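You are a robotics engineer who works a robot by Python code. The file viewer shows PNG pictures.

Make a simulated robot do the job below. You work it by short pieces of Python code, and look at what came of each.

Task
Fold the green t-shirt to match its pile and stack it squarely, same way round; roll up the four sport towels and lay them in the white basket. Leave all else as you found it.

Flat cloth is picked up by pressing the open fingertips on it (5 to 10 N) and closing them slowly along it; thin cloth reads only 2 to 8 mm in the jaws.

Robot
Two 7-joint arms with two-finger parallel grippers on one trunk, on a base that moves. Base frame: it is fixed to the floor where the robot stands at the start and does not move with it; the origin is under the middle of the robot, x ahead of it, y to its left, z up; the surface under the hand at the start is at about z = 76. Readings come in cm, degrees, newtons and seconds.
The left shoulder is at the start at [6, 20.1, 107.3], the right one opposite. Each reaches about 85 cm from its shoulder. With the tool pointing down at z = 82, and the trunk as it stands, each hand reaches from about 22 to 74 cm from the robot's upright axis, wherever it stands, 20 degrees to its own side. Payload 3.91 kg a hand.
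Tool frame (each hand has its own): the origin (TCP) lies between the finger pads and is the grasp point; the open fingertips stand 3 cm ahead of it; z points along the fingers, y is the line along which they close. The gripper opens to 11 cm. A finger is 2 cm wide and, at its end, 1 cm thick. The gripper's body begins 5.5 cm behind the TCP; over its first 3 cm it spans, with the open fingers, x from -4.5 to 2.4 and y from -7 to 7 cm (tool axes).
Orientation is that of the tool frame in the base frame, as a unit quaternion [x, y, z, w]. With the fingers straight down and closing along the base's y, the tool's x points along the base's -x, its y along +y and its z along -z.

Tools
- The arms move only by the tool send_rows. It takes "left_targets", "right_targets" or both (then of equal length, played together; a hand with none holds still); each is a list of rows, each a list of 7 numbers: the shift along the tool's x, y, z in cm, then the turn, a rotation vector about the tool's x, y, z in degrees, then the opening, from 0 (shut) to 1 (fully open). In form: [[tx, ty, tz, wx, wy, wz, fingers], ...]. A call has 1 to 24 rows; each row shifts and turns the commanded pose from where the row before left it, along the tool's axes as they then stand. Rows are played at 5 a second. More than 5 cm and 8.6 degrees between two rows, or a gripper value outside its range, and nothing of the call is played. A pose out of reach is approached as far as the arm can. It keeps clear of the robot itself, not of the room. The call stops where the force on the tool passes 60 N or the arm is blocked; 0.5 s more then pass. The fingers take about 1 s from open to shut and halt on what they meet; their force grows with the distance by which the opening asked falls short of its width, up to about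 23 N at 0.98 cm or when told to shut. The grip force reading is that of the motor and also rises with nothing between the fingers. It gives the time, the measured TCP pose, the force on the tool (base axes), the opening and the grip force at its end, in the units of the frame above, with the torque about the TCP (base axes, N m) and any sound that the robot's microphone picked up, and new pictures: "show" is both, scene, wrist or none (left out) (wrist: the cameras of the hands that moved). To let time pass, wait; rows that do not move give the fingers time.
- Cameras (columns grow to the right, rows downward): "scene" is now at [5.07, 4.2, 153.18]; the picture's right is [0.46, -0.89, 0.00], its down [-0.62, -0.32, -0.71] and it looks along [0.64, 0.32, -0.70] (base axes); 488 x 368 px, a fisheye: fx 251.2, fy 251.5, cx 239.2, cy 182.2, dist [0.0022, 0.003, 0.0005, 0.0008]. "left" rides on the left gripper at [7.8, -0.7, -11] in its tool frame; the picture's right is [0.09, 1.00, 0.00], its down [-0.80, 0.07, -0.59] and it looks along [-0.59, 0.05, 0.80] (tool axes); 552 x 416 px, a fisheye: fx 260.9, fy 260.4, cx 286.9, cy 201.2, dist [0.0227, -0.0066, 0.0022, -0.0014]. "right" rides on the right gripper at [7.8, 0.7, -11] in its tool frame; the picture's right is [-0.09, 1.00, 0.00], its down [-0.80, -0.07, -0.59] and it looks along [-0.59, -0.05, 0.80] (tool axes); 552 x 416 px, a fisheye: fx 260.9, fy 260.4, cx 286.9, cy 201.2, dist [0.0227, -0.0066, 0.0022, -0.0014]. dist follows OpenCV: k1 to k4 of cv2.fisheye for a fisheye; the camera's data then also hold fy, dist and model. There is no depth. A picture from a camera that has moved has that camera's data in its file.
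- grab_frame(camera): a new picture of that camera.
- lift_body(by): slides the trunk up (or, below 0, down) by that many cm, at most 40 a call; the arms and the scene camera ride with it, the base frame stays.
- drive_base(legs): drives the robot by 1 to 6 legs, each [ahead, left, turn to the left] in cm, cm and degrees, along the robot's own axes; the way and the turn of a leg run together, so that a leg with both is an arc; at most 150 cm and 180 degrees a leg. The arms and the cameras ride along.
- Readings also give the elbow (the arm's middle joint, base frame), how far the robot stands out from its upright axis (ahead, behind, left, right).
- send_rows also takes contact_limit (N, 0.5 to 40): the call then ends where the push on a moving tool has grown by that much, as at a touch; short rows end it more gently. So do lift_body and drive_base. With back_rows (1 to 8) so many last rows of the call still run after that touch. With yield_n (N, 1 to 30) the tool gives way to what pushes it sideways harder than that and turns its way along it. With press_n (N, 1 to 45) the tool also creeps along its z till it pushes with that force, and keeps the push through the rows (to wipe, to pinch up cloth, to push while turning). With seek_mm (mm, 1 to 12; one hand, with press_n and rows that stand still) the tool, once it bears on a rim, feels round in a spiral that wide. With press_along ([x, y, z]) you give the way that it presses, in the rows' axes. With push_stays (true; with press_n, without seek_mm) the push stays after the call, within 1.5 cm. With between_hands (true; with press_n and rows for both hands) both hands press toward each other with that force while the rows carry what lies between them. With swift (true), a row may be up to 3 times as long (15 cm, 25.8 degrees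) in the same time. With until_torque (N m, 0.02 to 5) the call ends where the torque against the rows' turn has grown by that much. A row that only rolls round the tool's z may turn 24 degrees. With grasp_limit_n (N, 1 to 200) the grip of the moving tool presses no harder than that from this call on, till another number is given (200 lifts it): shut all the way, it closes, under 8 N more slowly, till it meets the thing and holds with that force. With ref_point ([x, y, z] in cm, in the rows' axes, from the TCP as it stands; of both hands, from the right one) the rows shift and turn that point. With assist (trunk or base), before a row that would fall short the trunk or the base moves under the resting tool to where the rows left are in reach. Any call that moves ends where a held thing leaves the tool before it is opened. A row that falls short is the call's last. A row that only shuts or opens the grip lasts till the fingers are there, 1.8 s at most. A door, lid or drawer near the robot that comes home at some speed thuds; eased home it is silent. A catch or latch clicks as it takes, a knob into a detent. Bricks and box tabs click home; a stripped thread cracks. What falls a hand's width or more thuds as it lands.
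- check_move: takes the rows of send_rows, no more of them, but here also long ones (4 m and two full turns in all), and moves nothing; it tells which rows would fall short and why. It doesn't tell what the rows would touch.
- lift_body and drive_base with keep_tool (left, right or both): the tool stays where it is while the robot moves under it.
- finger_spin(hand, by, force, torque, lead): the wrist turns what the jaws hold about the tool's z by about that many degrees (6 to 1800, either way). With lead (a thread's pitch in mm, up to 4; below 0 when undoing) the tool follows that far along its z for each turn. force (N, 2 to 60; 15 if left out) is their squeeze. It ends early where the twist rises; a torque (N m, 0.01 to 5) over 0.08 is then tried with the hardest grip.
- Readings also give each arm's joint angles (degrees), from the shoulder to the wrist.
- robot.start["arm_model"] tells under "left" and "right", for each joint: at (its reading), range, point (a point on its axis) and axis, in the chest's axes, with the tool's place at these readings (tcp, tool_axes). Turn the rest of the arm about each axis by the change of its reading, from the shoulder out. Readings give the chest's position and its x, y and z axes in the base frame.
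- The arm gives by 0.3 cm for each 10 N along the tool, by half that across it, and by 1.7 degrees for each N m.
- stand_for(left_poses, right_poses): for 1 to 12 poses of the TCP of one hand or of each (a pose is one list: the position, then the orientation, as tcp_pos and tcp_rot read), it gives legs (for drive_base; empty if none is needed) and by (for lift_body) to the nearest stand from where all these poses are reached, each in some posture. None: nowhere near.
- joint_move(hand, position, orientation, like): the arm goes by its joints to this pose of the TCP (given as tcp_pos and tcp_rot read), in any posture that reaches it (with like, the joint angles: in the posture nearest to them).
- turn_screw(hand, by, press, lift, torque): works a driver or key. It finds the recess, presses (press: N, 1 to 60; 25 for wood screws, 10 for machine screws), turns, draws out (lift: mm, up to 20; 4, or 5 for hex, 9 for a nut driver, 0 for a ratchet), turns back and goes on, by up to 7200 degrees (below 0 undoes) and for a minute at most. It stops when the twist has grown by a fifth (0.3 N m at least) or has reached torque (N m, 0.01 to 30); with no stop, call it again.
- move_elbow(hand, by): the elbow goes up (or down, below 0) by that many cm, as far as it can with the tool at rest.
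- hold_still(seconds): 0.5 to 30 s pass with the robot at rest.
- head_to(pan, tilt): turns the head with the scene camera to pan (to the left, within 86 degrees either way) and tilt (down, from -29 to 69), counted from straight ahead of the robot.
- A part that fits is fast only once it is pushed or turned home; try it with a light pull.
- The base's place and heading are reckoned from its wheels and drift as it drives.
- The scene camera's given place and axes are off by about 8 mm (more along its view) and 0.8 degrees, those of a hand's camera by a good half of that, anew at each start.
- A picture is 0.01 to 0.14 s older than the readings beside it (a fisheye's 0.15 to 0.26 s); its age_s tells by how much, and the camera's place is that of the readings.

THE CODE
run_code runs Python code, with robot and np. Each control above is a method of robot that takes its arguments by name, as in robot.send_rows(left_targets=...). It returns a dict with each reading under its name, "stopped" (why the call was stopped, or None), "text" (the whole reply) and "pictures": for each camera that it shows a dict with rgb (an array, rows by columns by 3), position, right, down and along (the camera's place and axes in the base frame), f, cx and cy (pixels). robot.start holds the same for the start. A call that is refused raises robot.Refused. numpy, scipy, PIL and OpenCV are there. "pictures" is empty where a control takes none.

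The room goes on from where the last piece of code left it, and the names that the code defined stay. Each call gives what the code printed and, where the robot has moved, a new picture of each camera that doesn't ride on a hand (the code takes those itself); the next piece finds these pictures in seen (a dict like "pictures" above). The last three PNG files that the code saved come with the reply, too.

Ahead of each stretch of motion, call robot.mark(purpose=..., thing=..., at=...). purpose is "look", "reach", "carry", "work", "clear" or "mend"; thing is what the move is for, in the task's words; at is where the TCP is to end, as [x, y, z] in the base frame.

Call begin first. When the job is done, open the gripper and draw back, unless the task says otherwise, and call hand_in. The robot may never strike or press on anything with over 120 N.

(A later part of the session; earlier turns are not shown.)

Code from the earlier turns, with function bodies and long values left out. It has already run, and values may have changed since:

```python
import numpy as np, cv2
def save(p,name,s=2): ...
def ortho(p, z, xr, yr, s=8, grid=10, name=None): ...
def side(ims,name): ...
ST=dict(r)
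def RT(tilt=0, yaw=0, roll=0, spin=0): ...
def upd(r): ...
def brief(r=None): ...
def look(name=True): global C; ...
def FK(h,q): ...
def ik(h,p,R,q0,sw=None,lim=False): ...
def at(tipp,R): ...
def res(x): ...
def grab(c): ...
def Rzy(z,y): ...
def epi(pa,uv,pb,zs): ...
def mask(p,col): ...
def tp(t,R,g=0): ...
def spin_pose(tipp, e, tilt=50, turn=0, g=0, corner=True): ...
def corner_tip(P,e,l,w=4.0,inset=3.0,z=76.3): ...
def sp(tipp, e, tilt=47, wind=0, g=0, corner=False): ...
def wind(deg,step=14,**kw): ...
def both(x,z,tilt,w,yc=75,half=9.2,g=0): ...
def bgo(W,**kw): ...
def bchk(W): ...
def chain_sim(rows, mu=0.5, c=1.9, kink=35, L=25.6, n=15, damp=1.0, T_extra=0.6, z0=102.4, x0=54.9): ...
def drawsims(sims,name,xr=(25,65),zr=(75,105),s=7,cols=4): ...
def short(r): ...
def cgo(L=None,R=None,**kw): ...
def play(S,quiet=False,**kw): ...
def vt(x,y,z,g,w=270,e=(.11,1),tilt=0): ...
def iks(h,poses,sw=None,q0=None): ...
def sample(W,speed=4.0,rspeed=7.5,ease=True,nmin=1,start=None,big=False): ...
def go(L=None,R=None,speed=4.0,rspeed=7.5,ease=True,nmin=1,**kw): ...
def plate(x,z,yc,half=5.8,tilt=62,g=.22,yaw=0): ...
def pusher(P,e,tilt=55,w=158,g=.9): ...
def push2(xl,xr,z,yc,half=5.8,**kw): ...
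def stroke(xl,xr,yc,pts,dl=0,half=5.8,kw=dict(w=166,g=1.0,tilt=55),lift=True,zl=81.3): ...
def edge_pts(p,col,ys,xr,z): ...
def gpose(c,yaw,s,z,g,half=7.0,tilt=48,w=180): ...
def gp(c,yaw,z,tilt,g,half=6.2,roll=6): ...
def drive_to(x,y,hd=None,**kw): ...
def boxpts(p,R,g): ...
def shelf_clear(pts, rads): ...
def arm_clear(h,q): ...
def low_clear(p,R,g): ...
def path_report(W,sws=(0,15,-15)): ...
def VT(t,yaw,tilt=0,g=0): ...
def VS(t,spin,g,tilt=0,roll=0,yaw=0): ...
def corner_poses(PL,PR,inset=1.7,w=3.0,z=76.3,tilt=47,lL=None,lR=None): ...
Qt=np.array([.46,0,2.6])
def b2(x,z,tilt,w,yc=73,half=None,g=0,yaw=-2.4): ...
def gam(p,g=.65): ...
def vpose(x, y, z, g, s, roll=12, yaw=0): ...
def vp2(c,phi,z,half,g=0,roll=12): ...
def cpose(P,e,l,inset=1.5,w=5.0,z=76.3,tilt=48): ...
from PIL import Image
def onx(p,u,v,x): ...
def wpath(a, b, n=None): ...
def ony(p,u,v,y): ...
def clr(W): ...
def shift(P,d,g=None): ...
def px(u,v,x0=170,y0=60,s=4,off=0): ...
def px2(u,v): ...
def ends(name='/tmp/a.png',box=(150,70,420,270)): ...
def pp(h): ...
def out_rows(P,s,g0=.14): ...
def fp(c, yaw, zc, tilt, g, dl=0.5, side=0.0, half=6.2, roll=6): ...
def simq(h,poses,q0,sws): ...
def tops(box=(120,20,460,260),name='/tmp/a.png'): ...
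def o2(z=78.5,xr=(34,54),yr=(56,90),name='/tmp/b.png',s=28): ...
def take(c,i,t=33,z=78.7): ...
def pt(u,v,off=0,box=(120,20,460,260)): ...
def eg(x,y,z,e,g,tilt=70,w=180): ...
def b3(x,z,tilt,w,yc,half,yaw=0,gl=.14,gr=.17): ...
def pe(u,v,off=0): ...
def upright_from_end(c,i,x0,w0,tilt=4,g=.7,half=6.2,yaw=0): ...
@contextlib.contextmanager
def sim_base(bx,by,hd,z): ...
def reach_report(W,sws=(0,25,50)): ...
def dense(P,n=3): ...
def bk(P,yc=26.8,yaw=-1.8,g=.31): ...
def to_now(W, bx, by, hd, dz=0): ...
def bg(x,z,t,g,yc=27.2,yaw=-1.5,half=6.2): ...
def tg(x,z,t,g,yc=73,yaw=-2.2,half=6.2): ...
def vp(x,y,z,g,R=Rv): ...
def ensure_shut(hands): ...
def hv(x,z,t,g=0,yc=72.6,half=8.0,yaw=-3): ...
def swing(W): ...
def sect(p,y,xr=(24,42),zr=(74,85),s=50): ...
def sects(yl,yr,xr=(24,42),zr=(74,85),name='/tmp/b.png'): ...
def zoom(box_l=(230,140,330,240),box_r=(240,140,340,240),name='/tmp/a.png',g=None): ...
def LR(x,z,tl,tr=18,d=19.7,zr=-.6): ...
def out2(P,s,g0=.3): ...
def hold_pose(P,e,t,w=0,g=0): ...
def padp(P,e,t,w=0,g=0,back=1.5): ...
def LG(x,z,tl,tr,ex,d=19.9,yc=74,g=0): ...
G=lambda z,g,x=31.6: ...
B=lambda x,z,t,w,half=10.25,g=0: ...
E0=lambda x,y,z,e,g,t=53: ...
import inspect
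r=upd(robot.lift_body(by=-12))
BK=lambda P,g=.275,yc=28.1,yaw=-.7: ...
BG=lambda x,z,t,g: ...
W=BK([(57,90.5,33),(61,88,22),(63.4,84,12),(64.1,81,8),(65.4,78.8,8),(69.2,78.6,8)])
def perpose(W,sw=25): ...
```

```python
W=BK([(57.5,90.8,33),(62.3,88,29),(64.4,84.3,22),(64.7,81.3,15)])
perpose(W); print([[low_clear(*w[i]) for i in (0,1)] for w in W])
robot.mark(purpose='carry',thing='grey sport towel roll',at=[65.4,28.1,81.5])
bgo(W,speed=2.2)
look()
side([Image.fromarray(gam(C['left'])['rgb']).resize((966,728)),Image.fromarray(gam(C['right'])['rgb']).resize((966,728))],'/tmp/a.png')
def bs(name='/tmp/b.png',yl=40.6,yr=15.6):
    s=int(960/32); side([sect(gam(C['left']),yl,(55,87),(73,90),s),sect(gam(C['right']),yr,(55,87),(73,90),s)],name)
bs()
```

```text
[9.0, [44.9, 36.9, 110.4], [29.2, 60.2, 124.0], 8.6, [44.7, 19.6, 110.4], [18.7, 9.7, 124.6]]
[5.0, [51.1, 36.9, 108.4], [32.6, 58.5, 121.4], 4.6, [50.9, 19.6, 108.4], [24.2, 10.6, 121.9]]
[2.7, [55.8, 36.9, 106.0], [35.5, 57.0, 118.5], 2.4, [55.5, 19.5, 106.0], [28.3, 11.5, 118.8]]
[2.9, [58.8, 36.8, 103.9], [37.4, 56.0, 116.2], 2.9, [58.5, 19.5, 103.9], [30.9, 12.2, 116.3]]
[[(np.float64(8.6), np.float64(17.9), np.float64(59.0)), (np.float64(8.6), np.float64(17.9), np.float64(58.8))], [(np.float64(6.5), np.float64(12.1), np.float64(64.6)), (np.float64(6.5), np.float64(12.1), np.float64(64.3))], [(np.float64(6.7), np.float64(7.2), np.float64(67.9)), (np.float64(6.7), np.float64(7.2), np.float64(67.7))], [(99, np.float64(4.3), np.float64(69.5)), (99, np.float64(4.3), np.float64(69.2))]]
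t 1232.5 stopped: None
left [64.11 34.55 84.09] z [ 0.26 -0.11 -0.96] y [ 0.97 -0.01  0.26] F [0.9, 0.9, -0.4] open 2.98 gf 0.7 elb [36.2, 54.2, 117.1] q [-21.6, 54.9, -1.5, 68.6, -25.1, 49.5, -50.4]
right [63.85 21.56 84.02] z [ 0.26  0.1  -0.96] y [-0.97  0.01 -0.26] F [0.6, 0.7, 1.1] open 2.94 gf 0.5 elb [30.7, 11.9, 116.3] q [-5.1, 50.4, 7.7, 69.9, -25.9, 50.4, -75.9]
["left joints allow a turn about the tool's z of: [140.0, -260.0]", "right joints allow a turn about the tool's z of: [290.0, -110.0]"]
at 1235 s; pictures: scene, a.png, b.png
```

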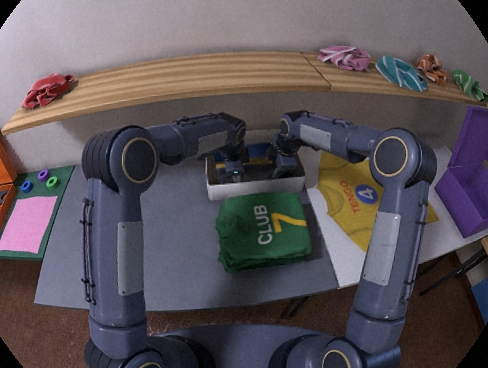

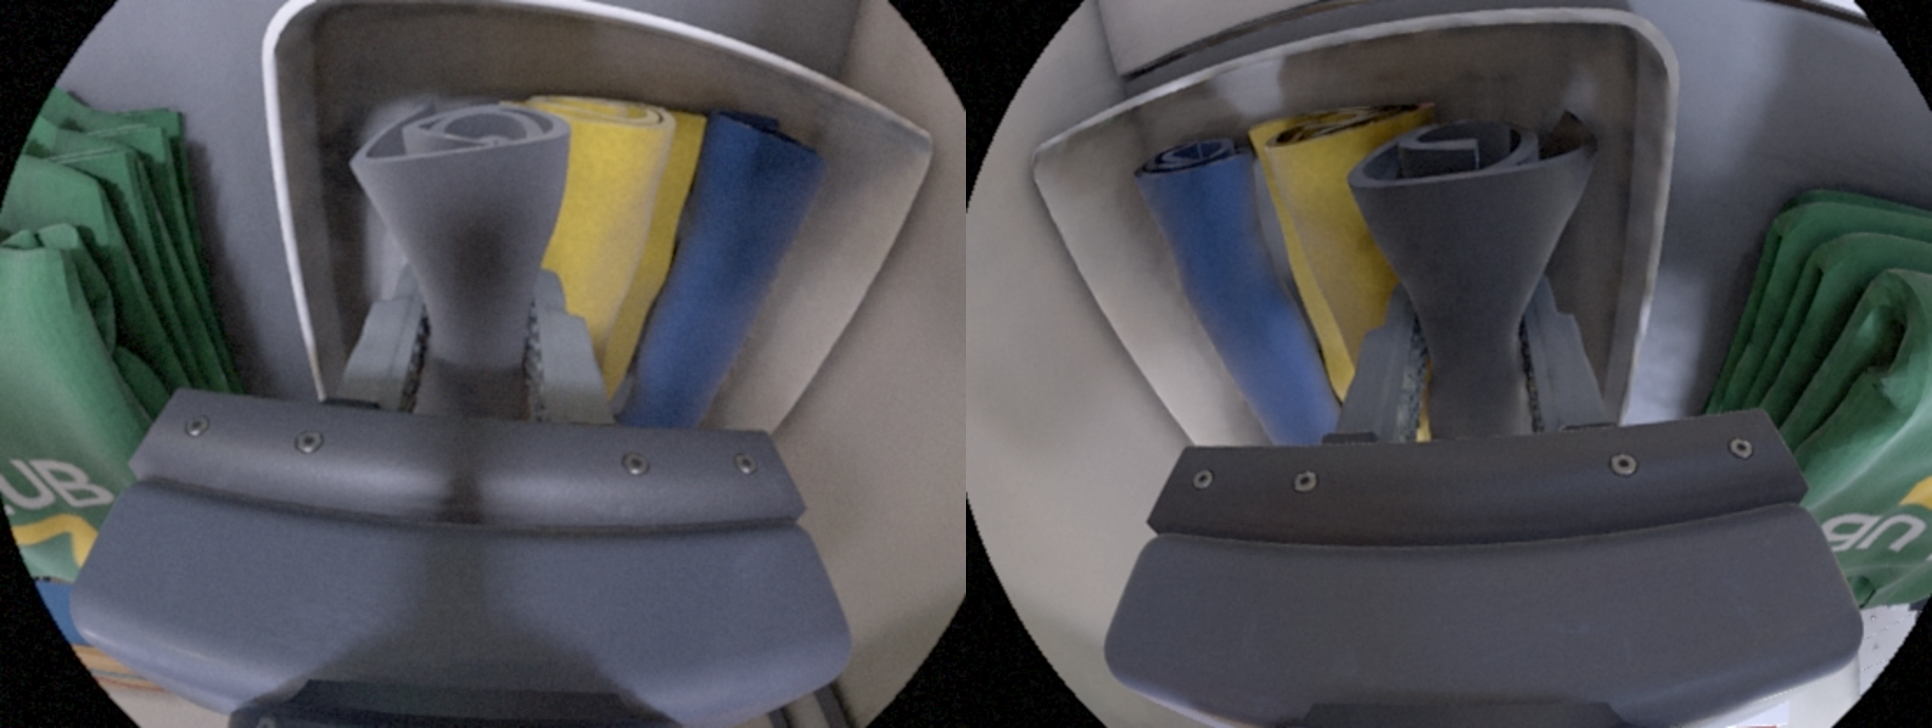

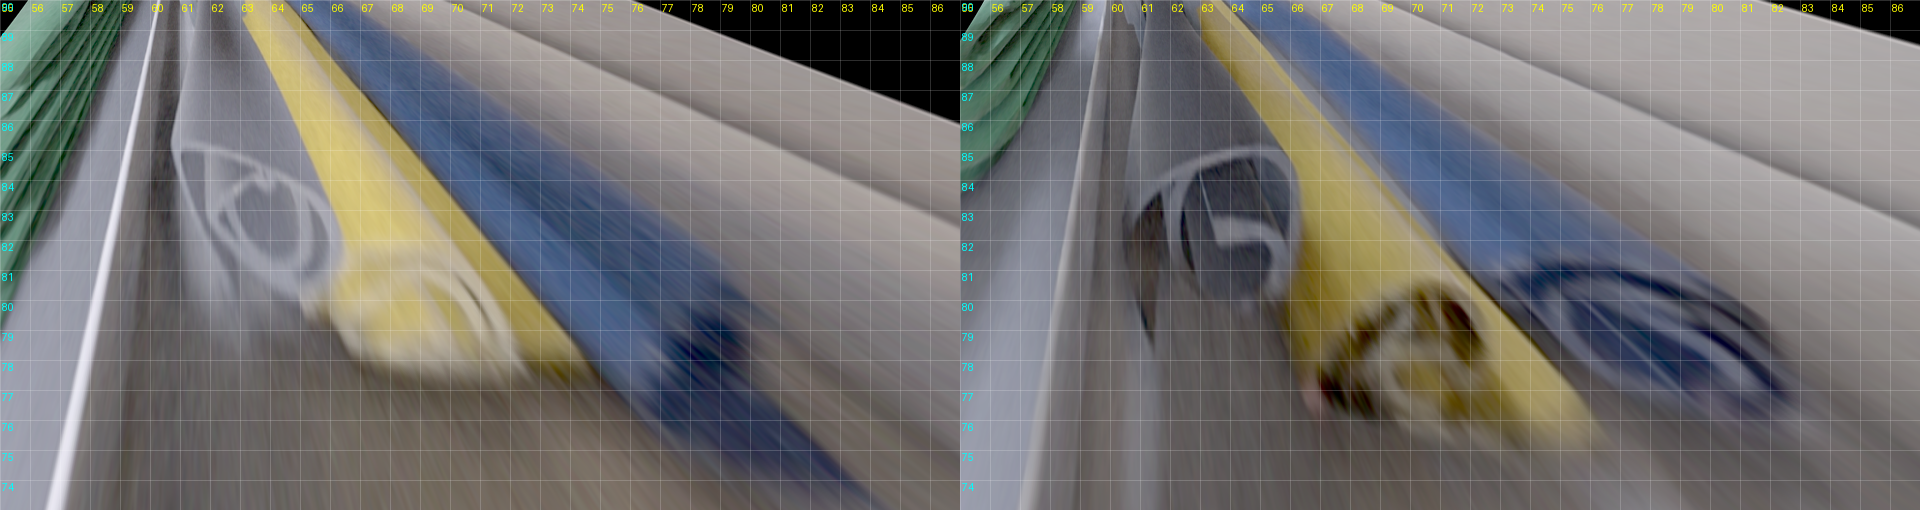

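```python
W=BK([(65.3,79.4,12),(66.2,78.6,10),(68.6,78.5,10)])
perpose(W)
r=bgo(W,speed=1.0)
look()
def hv(name='/tmp/a.png'): side([Image.fromarray(gam(C['left'])['rgb']).resize((966,728)),Image.fromarray(gam(C['right'])['rgb']).resize((966,728))],name)
hv(); bs()
side([ortho(gam(C['left']),83.5,(54,90),(6,48),22,2),ortho(gam(C['right']),83.5,(54,90),(6,48),22,2)],'/tmp/c.png')
```

```text
[3.4, [60.6, 36.8, 102.3], [38.7, 55.4, 114.5], 3.5, [60.3, 19.5, 102.3], [32.5, 12.6, 114.6]]
[3.3, [62.3, 36.8, 101.6], [39.5, 54.8, 113.1], 3.5, [62.0, 19.5, 101.6], [33.7, 13.2, 113.0]]
[2.9, [64.7, 36.8, 101.5], [40.4, 53.9, 111.2], 3.3, [64.4, 19.5, 101.5], [35.2, 14.2, 110.9]]
t 1240.9 stopped: None
left [68.09 34.66 81.47] z [ 0.17 -0.11 -0.98] y [ 0.98 -0.02  0.18] F [-0.2, 0.5, 0.5] open 2.98 gf 1.1 elb [39.7, 53.4, 111.9] q [-16.6, 64.7, 1.6, 51.9, -22.0, 58.9, -57.8]
right [67.98 21.6  81.54] z [ 0.17  0.11 -0.98] y [-0.98  0.01 -0.17] F [0.2, 0.6, 2.7] open 2.98 gf 0.7 elb [34.9, 13.7, 110.91] q [-4.9, 62.4, 8.5, 50.5, -24.3, 61.9, -80.3]
["left joints allow a turn about the tool's z of: [120.0, -260.0]", "right joints allow a turn about the tool's z of: [280.0, -100.0]"]
at 1241 s; pictures: scene, a.png, b.png, c.png
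```

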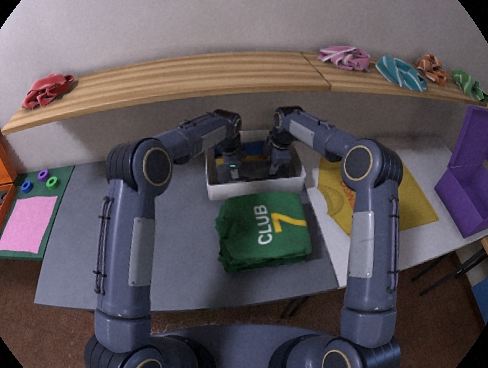

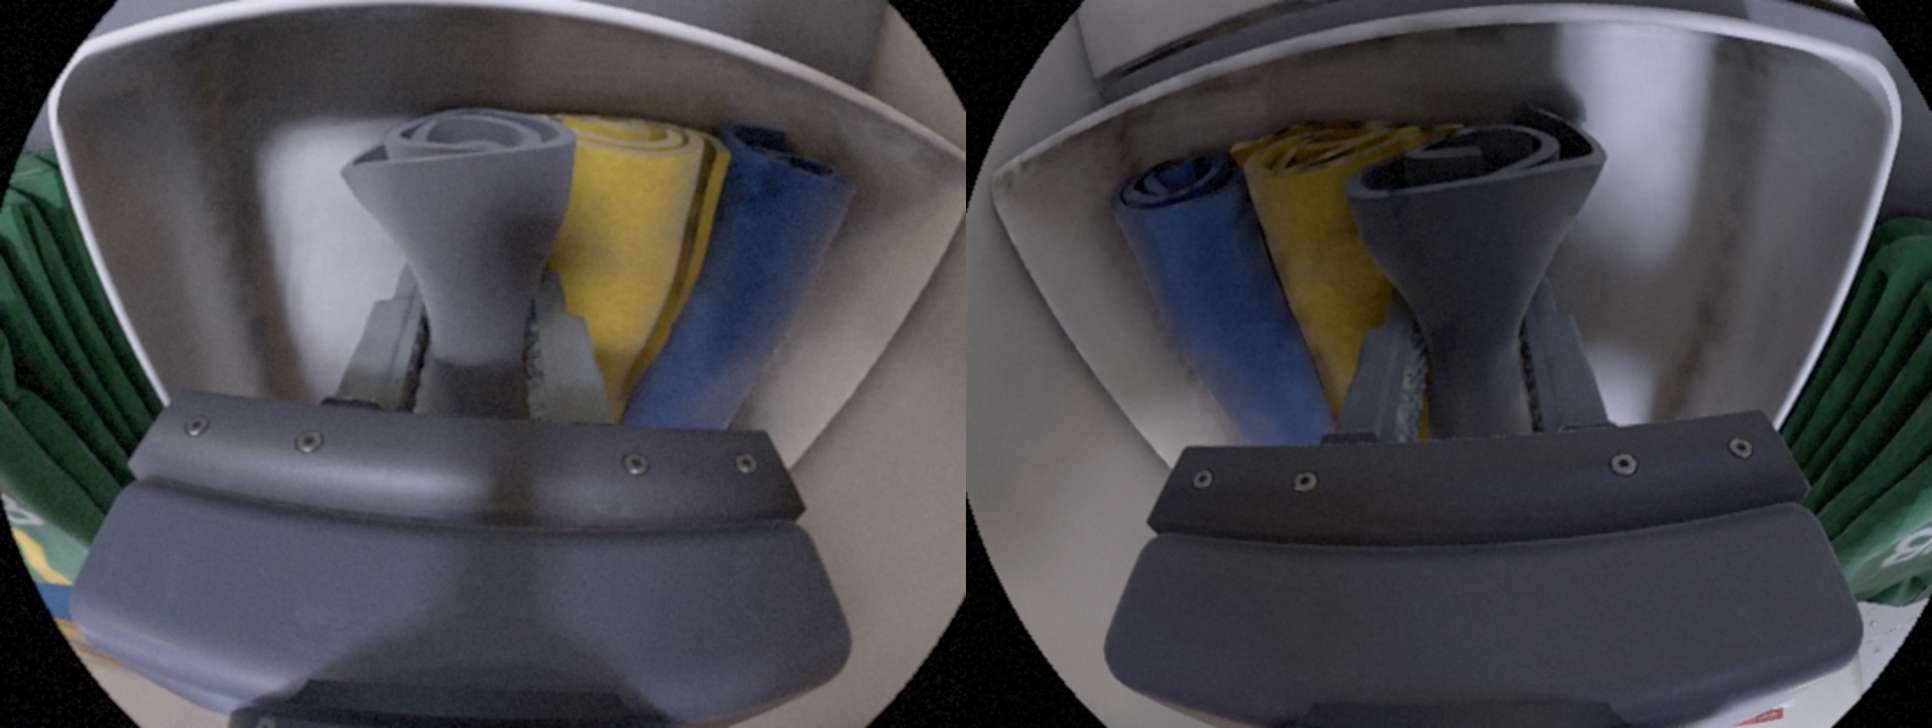

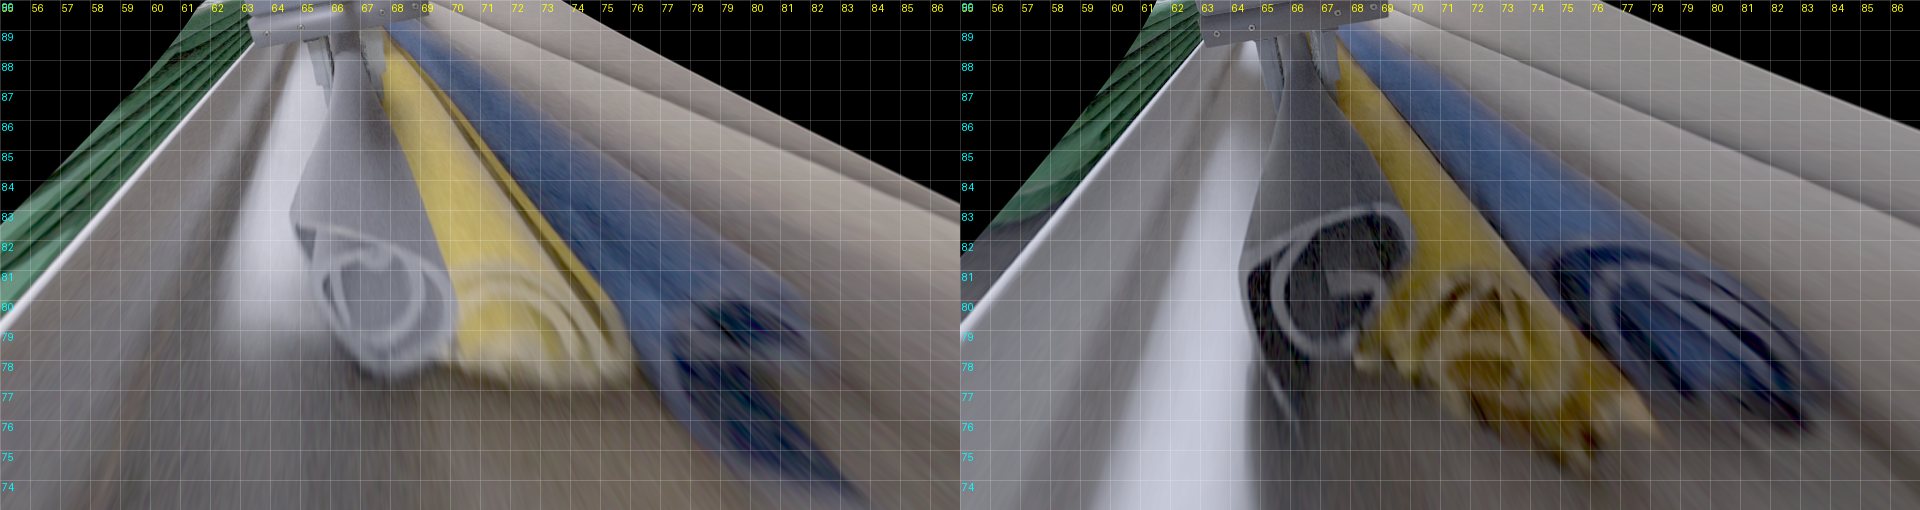

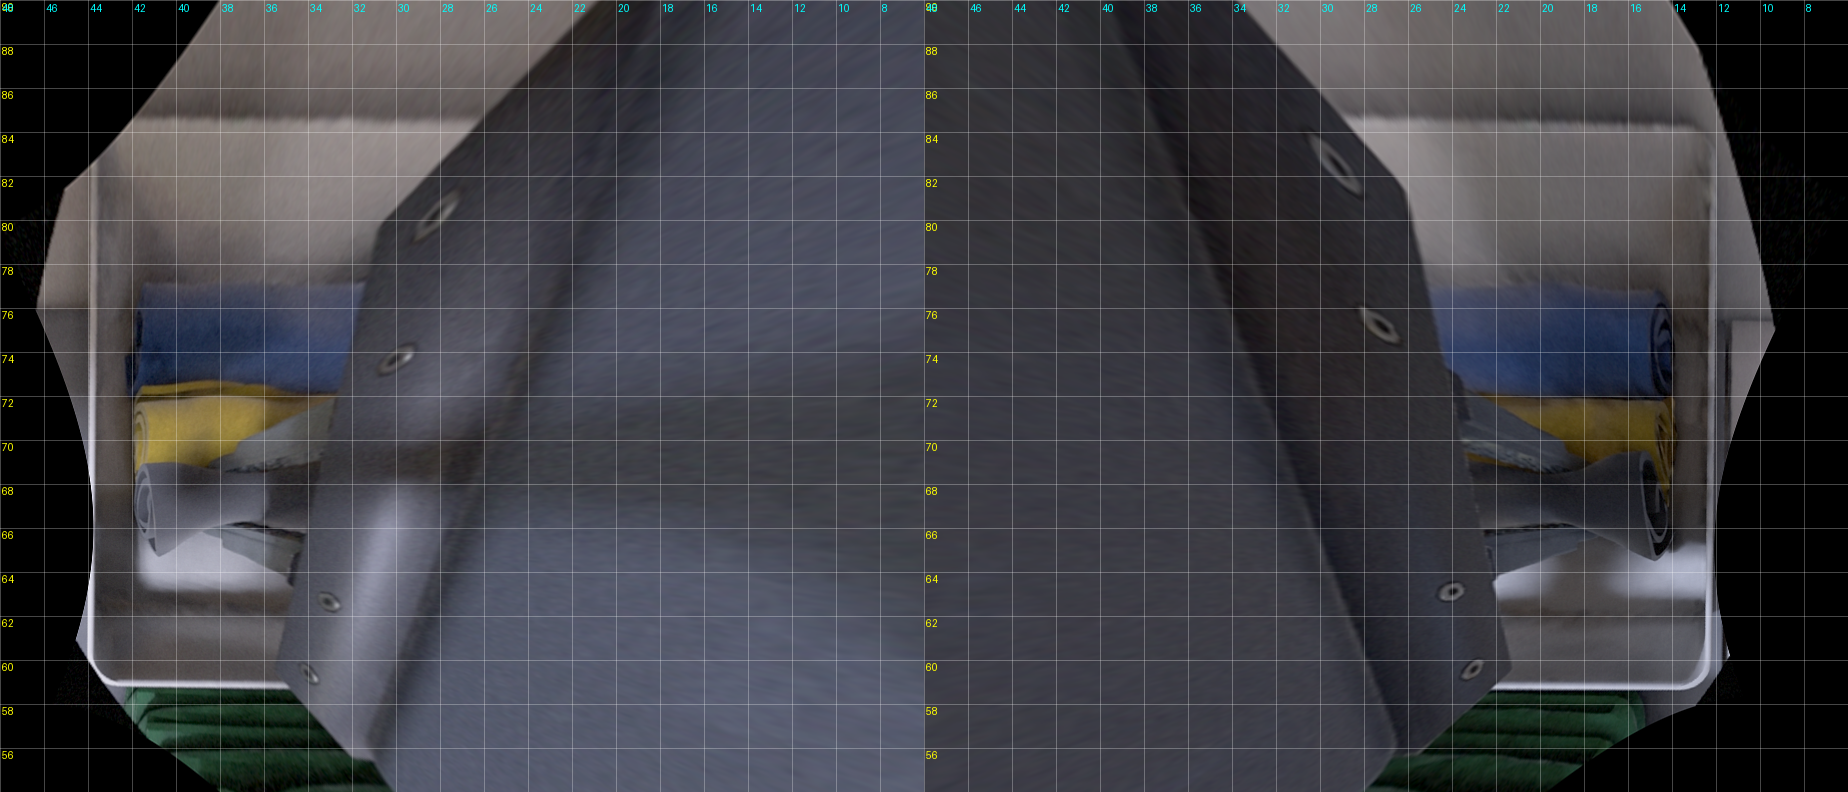

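```python
W=BK([(69.7,78.3,9),(69.4,77.8,8),(68.5,77.3,7)])
perpose(W)
r=bgo(W,speed=0.7)
look(); hv(); bs()
```

```text
[3.0, [66.2, 36.8, 101.4], [41.0, 53.3, 109.7], 3.3, [65.9, 19.5, 101.4], [36.1, 14.9, 109.3]]
[3.3, [66.3, 36.8, 100.9], [41.1, 53.3, 109.4], 3.7, [66.0, 19.5, 100.9], [36.2, 14.9, 109.0]]
[3.6, [65.8, 36.8, 100.5], [41.1, 53.4, 109.7], 4.0, [65.5, 19.5, 100.5], [36.0, 14.6, 109.4]]
t 1242.5 stopped: None
left [68.39 34.63 80.45] z [ 0.13 -0.11 -0.99] y [ 0.99 -0.01  0.13] F [1.1, 0.3, 4.4] open 3.01 gf 1.1 elb [40.5, 52.8, 110.2] q [-15.9, 67.8, 2.1, 47.0, -21.0, 63.0, -58.6]
right [68.21 21.63 80.46] z [ 0.13  0.09 -0.99] y [-0.99  0.01 -0.13] F [1.5, 0.9, 5.9] open 2.98 gf 0.7 elb [35.8, 14.3, 109.4] q [-5.2, 65.6, 8.2, 45.9, -24.1, 65.7, -81.0]
["left joints allow a turn about the tool's z of: [120.0, -250.0]", "right joints allow a turn about the tool's z of: [270.0, -100.0]"]
at 1242 s; pictures: scene, a.png, b.png
```

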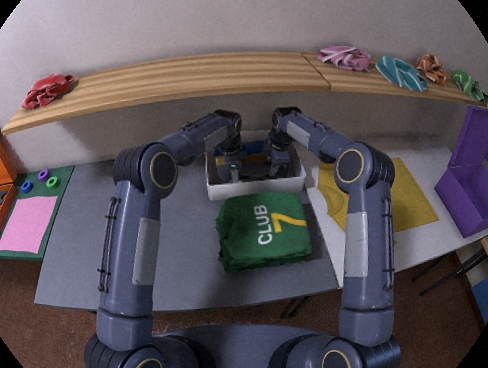

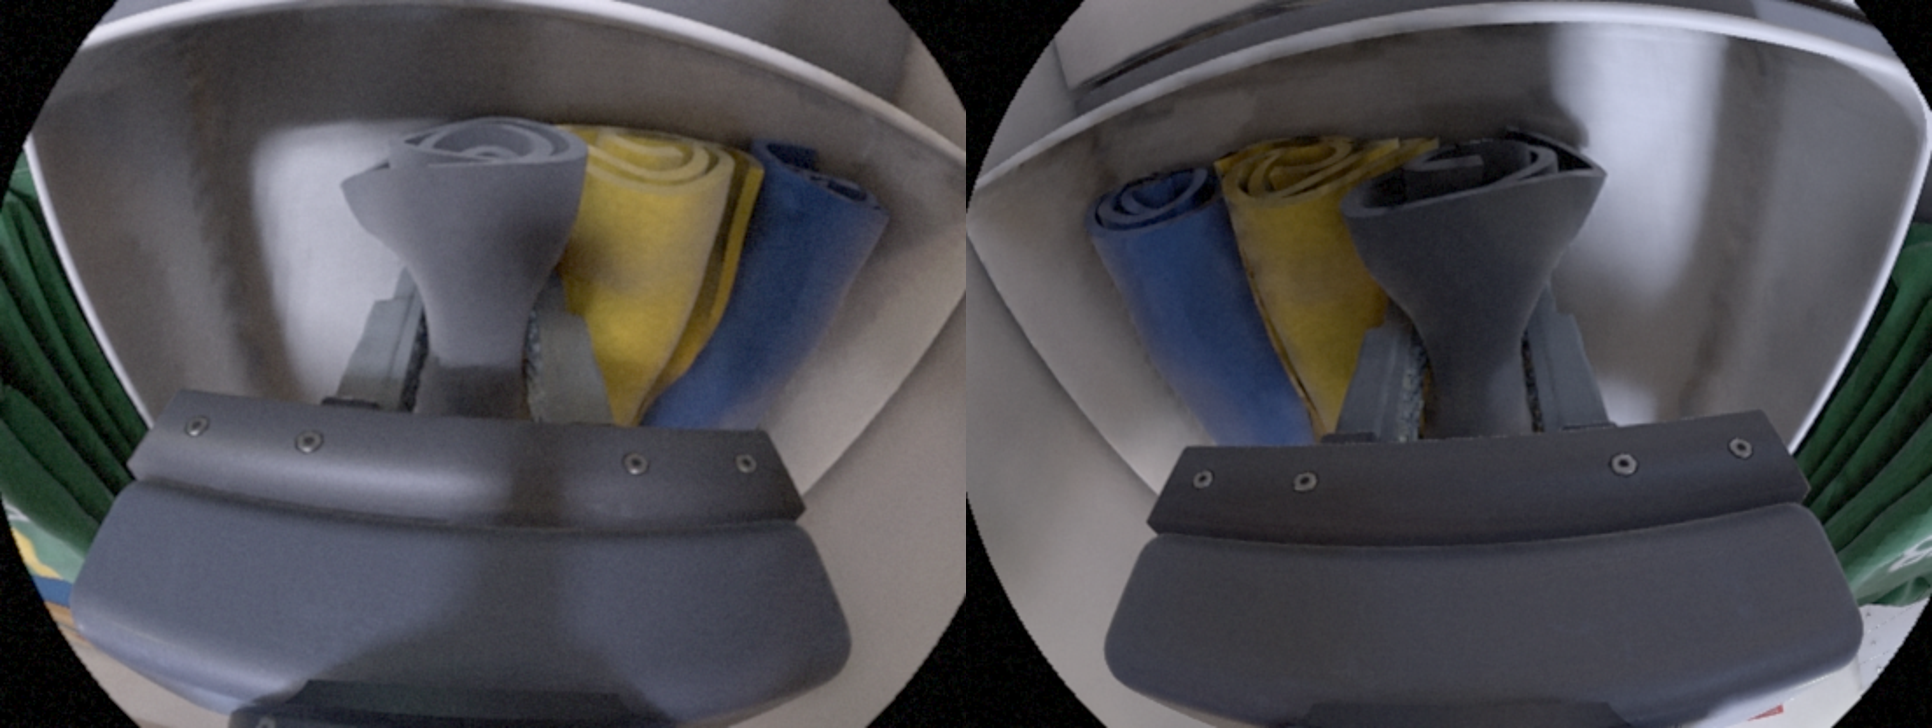

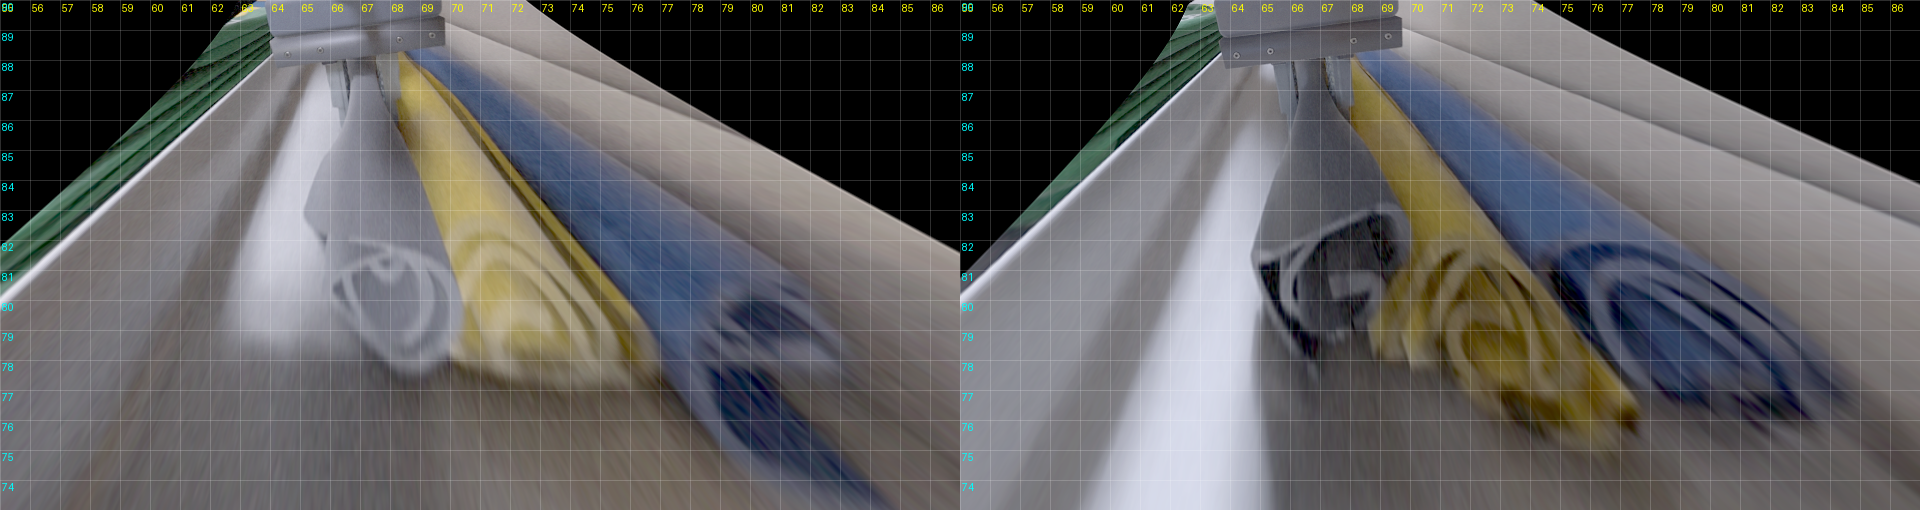

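```python
robot.mark(purpose='clear',thing='grey sport towel roll',at=[65,28.1,87])
r=bgo([BG(67.9,77.6,7,.38),BG(67.2,77.8,7,.5)],speed=0.6,nmin=6)
W=[BG(67.1,79.5,9,.5),BG(66.6,82.3,16,.5),BG(65.5,84.3,25,.5)]
perpose(W)
r=bgo(W,speed=1.2)
look(); hv(); bs()
```

```text
t 1244.0 stopped: None
left [66.81 34.6  80.5 ] z [ 0.12 -0.1  -0.99] y [ 0.99 -0.01  0.12] F [0.7, 0.8, -0.3] open 5.5 gf 0.1 elb [39.8, 53.2, 111.61] q [-16.5, 65.3, 2.0, 52.3, -21.1, 61.1, -57.4]
right [66.7  21.6  80.51] z [ 0.12  0.1  -0.99] y [-0.99  0.01 -0.12] F [0.8, 0.3, 1.2] open 5.5 gf 0.4 elb [35.0, 13.6, 110.7] q [-4.7, 62.8, 8.4, 51.2, -23.8, 64.1, -80.2]
["left joints allow a turn about the tool's z of: [120.0, -260.0]", "right joints allow a turn about the tool's z of: [280.0, -100.0]"]
[2.4, [63.6, 36.8, 102.6], [39.8, 54.4, 112.5], 2.5, [63.3, 19.5, 102.6], [34.3, 13.7, 112.3]]
[1.6, [60.3, 36.8, 104.8], [37.9, 55.6, 115.7], 1.7, [60.1, 19.5, 104.8], [31.7, 12.7, 115.7]]
[3.1, [55.7, 36.9, 105.5], [35.7, 57.0, 118.4], 2.8, [55.5, 19.6, 105.5], [28.5, 11.4, 118.7]]
t 1246.1 stopped: None
left [64.34 34.64 87.01] z [ 0.41 -0.11 -0.9 ] y [ 0.91 -0.01  0.42] F [0.9, 0.9, 0.0] open 5.5 gf 0.1 elb [33.6, 54.2, 119.7] q [-26.3, 49.8, -5.9, 75.6, -30.8, 40.6, -44.5]
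right [64.15 21.61 87.05] z [ 0.42  0.1  -0.9 ] y [-0.91  0.02 -0.42] F [0.8, 0.9, 1.2] open 5.5 gf 0.1 elb [28.1, 11.7, 119.0] q [-6.4, 44.3, 6.3, 77.7, -28.8, 39.1, -72.6]
["left joints allow a turn about the tool's z of: [140.0, -270.0]", "right joints allow a turn about the tool's z of: [300.0, -110.0]"]
at 1246 s; pictures: scene, a.png, b.png
```

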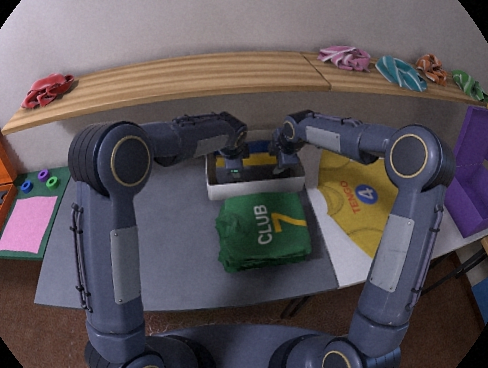

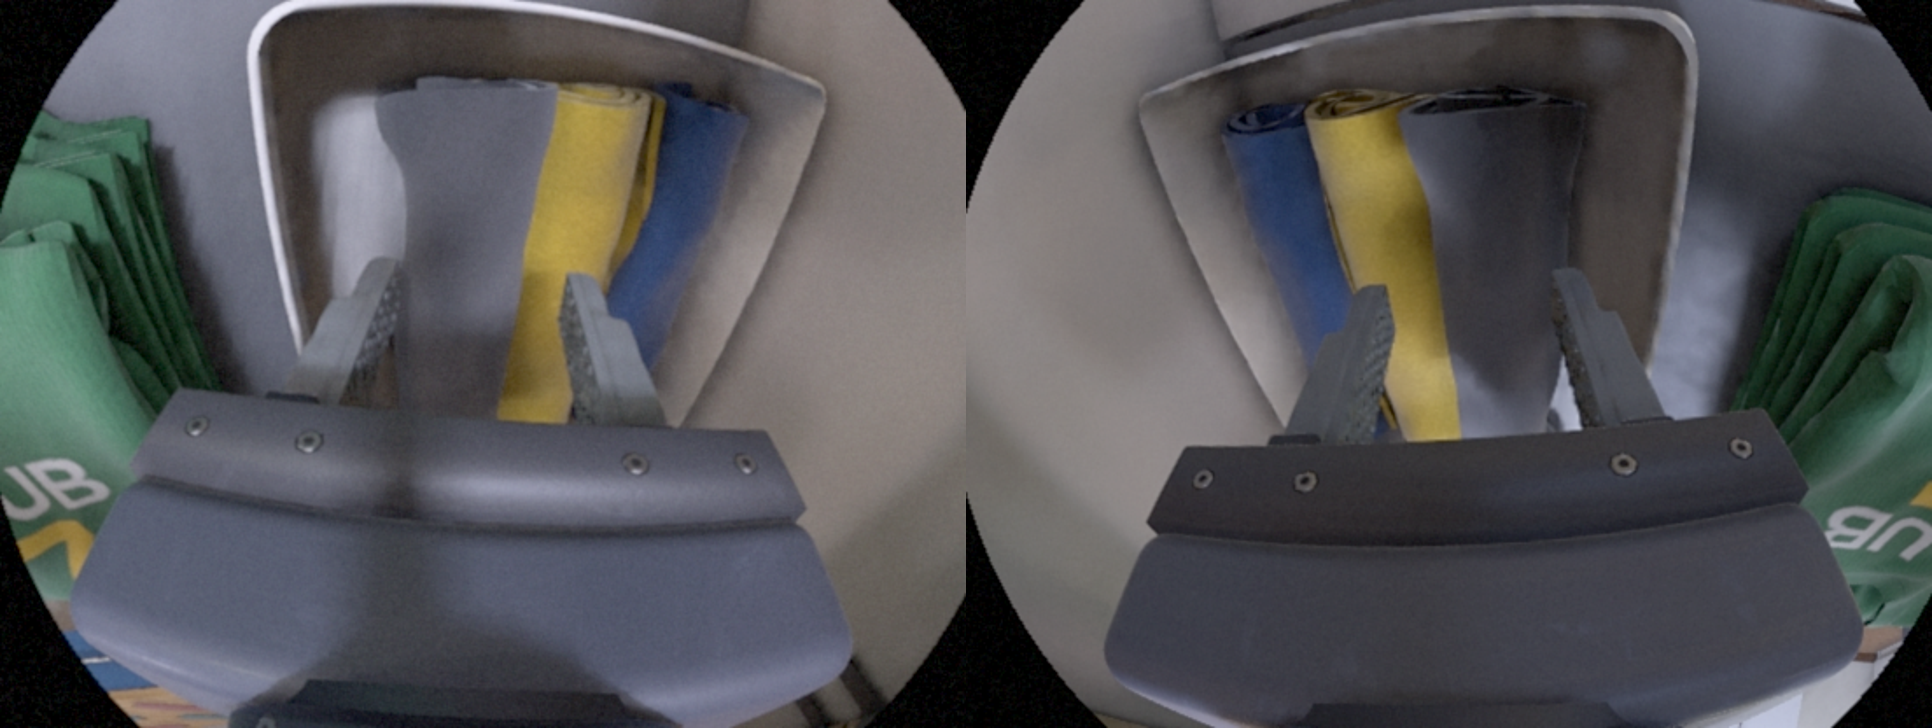

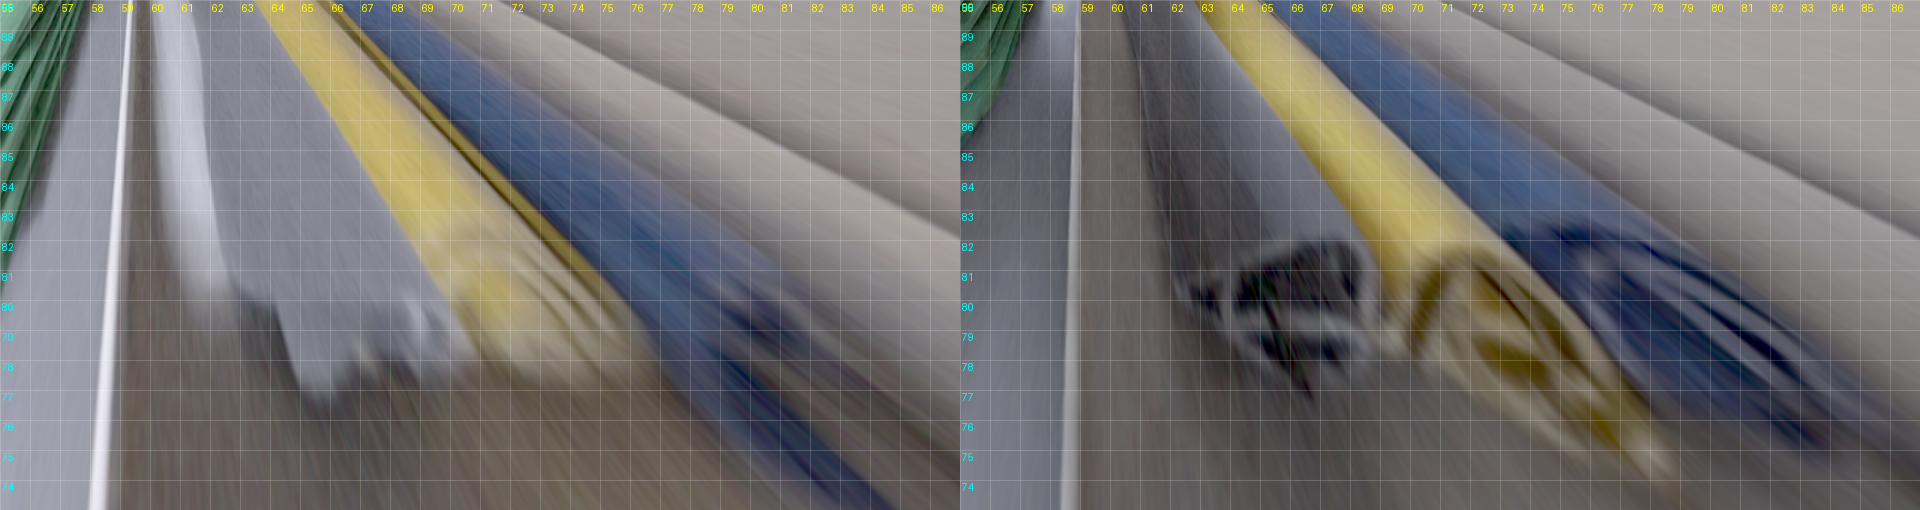

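```python
robot.mark(purpose='clear',thing='grey sport towel roll',at=[48,28,102])
W=[BG(63,88.5,40,.5),BG(57.5,92,42,.5)]
perpose(W); print([[low_clear(*w[i]) for i in (0,1)] for w in W])
bgo(W,speed=3)
look(); hv('/tmp/a.png')
side([ortho(gam(C['left']),80,(54,90),(6,48),22,2),ortho(gam(C['right']),80,(54,90),(6,48),22,2)],'/tmp/b.png')
```

```text
[8.2, [48.1, 36.9, 106.4], [32.1, 58.8, 121.9], 7.7, [47.9, 19.6, 106.4], [22.9, 9.9, 122.5]]
[10.6, [42.0, 36.9, 109.4], [28.4, 60.6, 124.5], 10.2, [41.8, 19.6, 109.4], [17.0, 9.2, 125.1]]
[[(np.float64(5.0), np.float64(11.8), np.float64(63.2)), (np.float64(5.0), np.float64(11.8), np.float64(63.0))], [(np.float64(8.1), 99, np.float64(57.3)), (np.float64(8.1), 99, np.float64(57.1))]]
t 1247.8 stopped: None
left [55.56 34.74 94.22] z [ 0.67 -0.12 -0.74] y [ 0.74 -0.01  0.67] F [1.3, 0.9, 0.3] open 5.5 gf 0.0 elb [21.3, 53.3, 126.7] q [-55.7, 35.5, -29.2, 102.1, -50.3, 25.1, -15.4]
right [55.42 21.54 94.17] z [ 0.67  0.09 -0.74] y [-0.74  0.01 -0.67] F [0.6, 1.4, 1.2] open 5.5 gf 0.1 elb [16.4, 12.2, 126.3] q [-19.4, 21.6, -7.4, 107.5, -41.9, 16.0, -56.4]
["left joints allow a turn about the tool's z of: [170.0, -280.0]", "right joints allow a turn about the tool's z of: [320.0, -130.0]"]
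at 1248 s; pictures: scene, a.png, b.png
```

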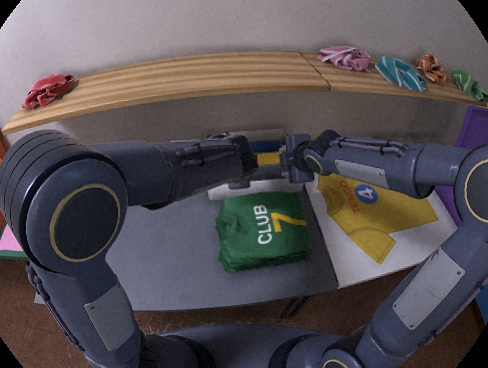

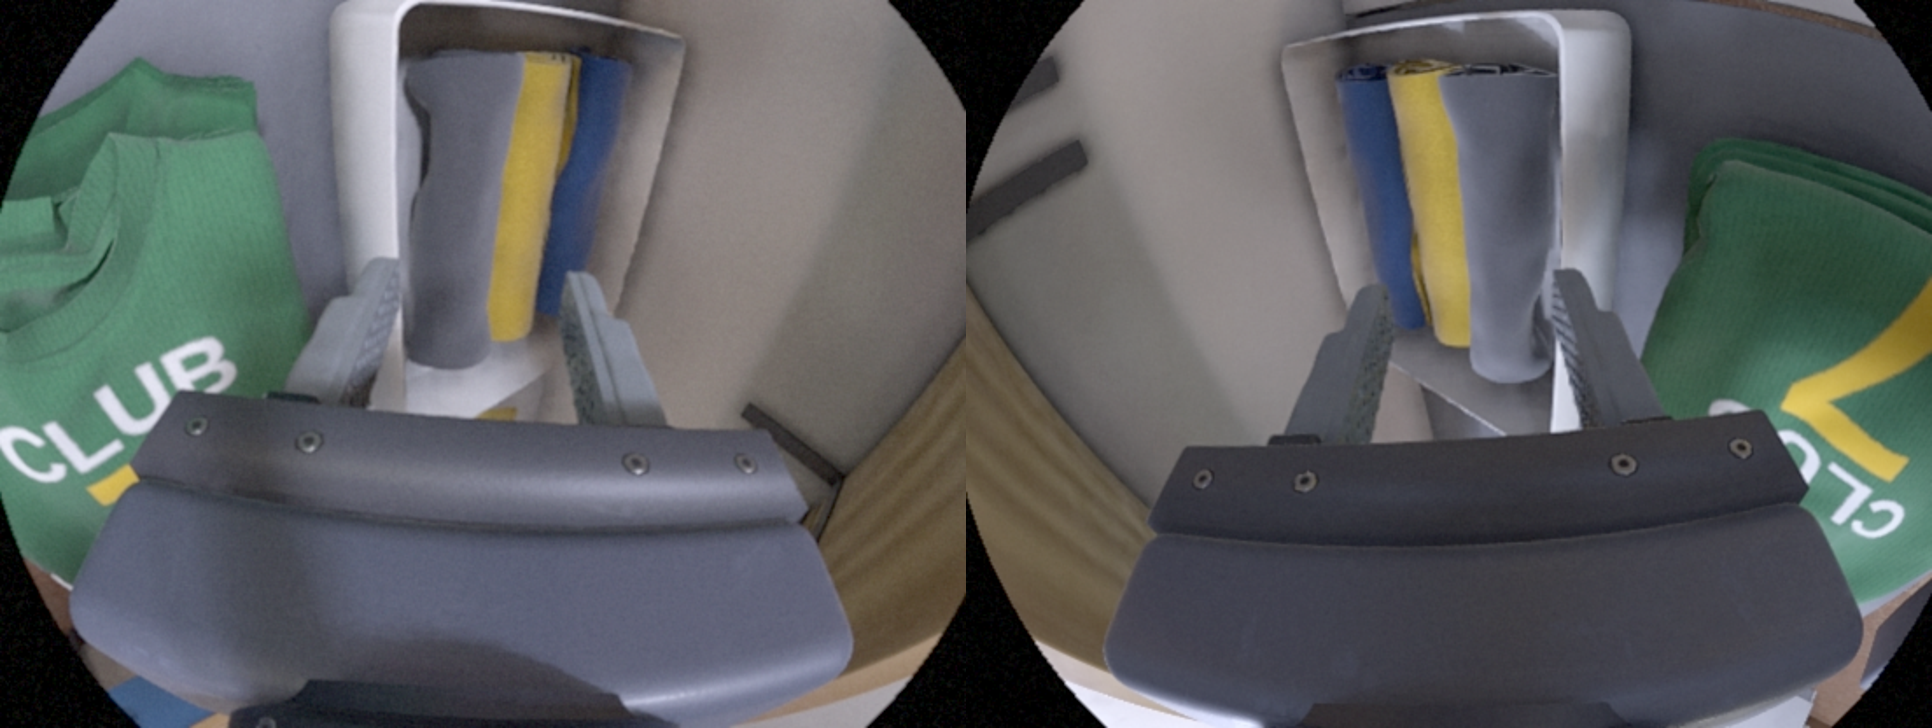

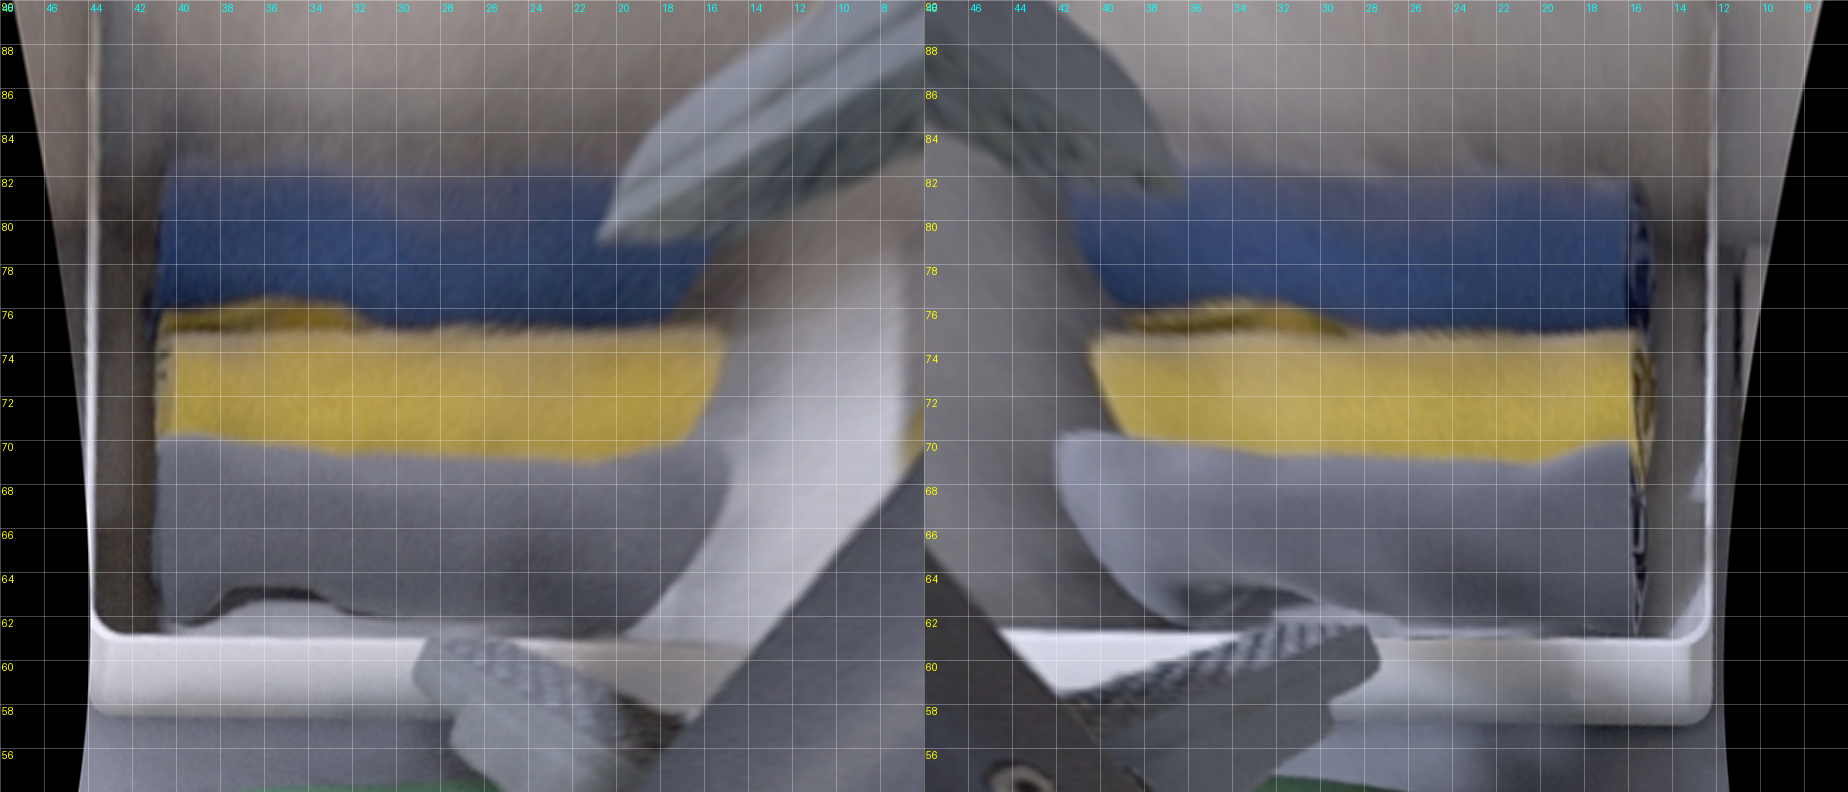

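```python
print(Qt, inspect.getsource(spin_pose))
Wf=[(tp((47,90,124),RT(36,0),.6), sp((40,46,112),(0.25,1),75,0,.33))]
Wn=to_now(Wf,-1.5,72.8,-2.4,19)
mid=(BG(52,97,38,.5))
W=[mid,Wn[0]]
print([np.round(w[0],1) for w in Wn[0]])
print(bchk(W)['text']); print([[low_clear(*w[i]) for i in (0,1)] for w in W]); perpose(W)
```

```text
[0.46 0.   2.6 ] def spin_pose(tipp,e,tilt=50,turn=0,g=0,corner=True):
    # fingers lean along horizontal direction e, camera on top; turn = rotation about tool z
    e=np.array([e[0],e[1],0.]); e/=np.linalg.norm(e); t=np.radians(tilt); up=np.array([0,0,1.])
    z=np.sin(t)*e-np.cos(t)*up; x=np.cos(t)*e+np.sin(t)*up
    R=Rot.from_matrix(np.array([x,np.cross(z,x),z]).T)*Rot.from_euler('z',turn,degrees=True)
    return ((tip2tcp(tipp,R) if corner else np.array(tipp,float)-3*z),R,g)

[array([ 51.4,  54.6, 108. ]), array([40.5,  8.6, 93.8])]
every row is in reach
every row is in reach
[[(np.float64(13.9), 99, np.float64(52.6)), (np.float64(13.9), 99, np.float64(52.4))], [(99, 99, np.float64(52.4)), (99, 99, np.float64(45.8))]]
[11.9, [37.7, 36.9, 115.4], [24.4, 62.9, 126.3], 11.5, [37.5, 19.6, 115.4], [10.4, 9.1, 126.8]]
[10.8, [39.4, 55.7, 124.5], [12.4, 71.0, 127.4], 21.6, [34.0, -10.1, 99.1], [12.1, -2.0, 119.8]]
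at 1248 s; pictures: scene
```

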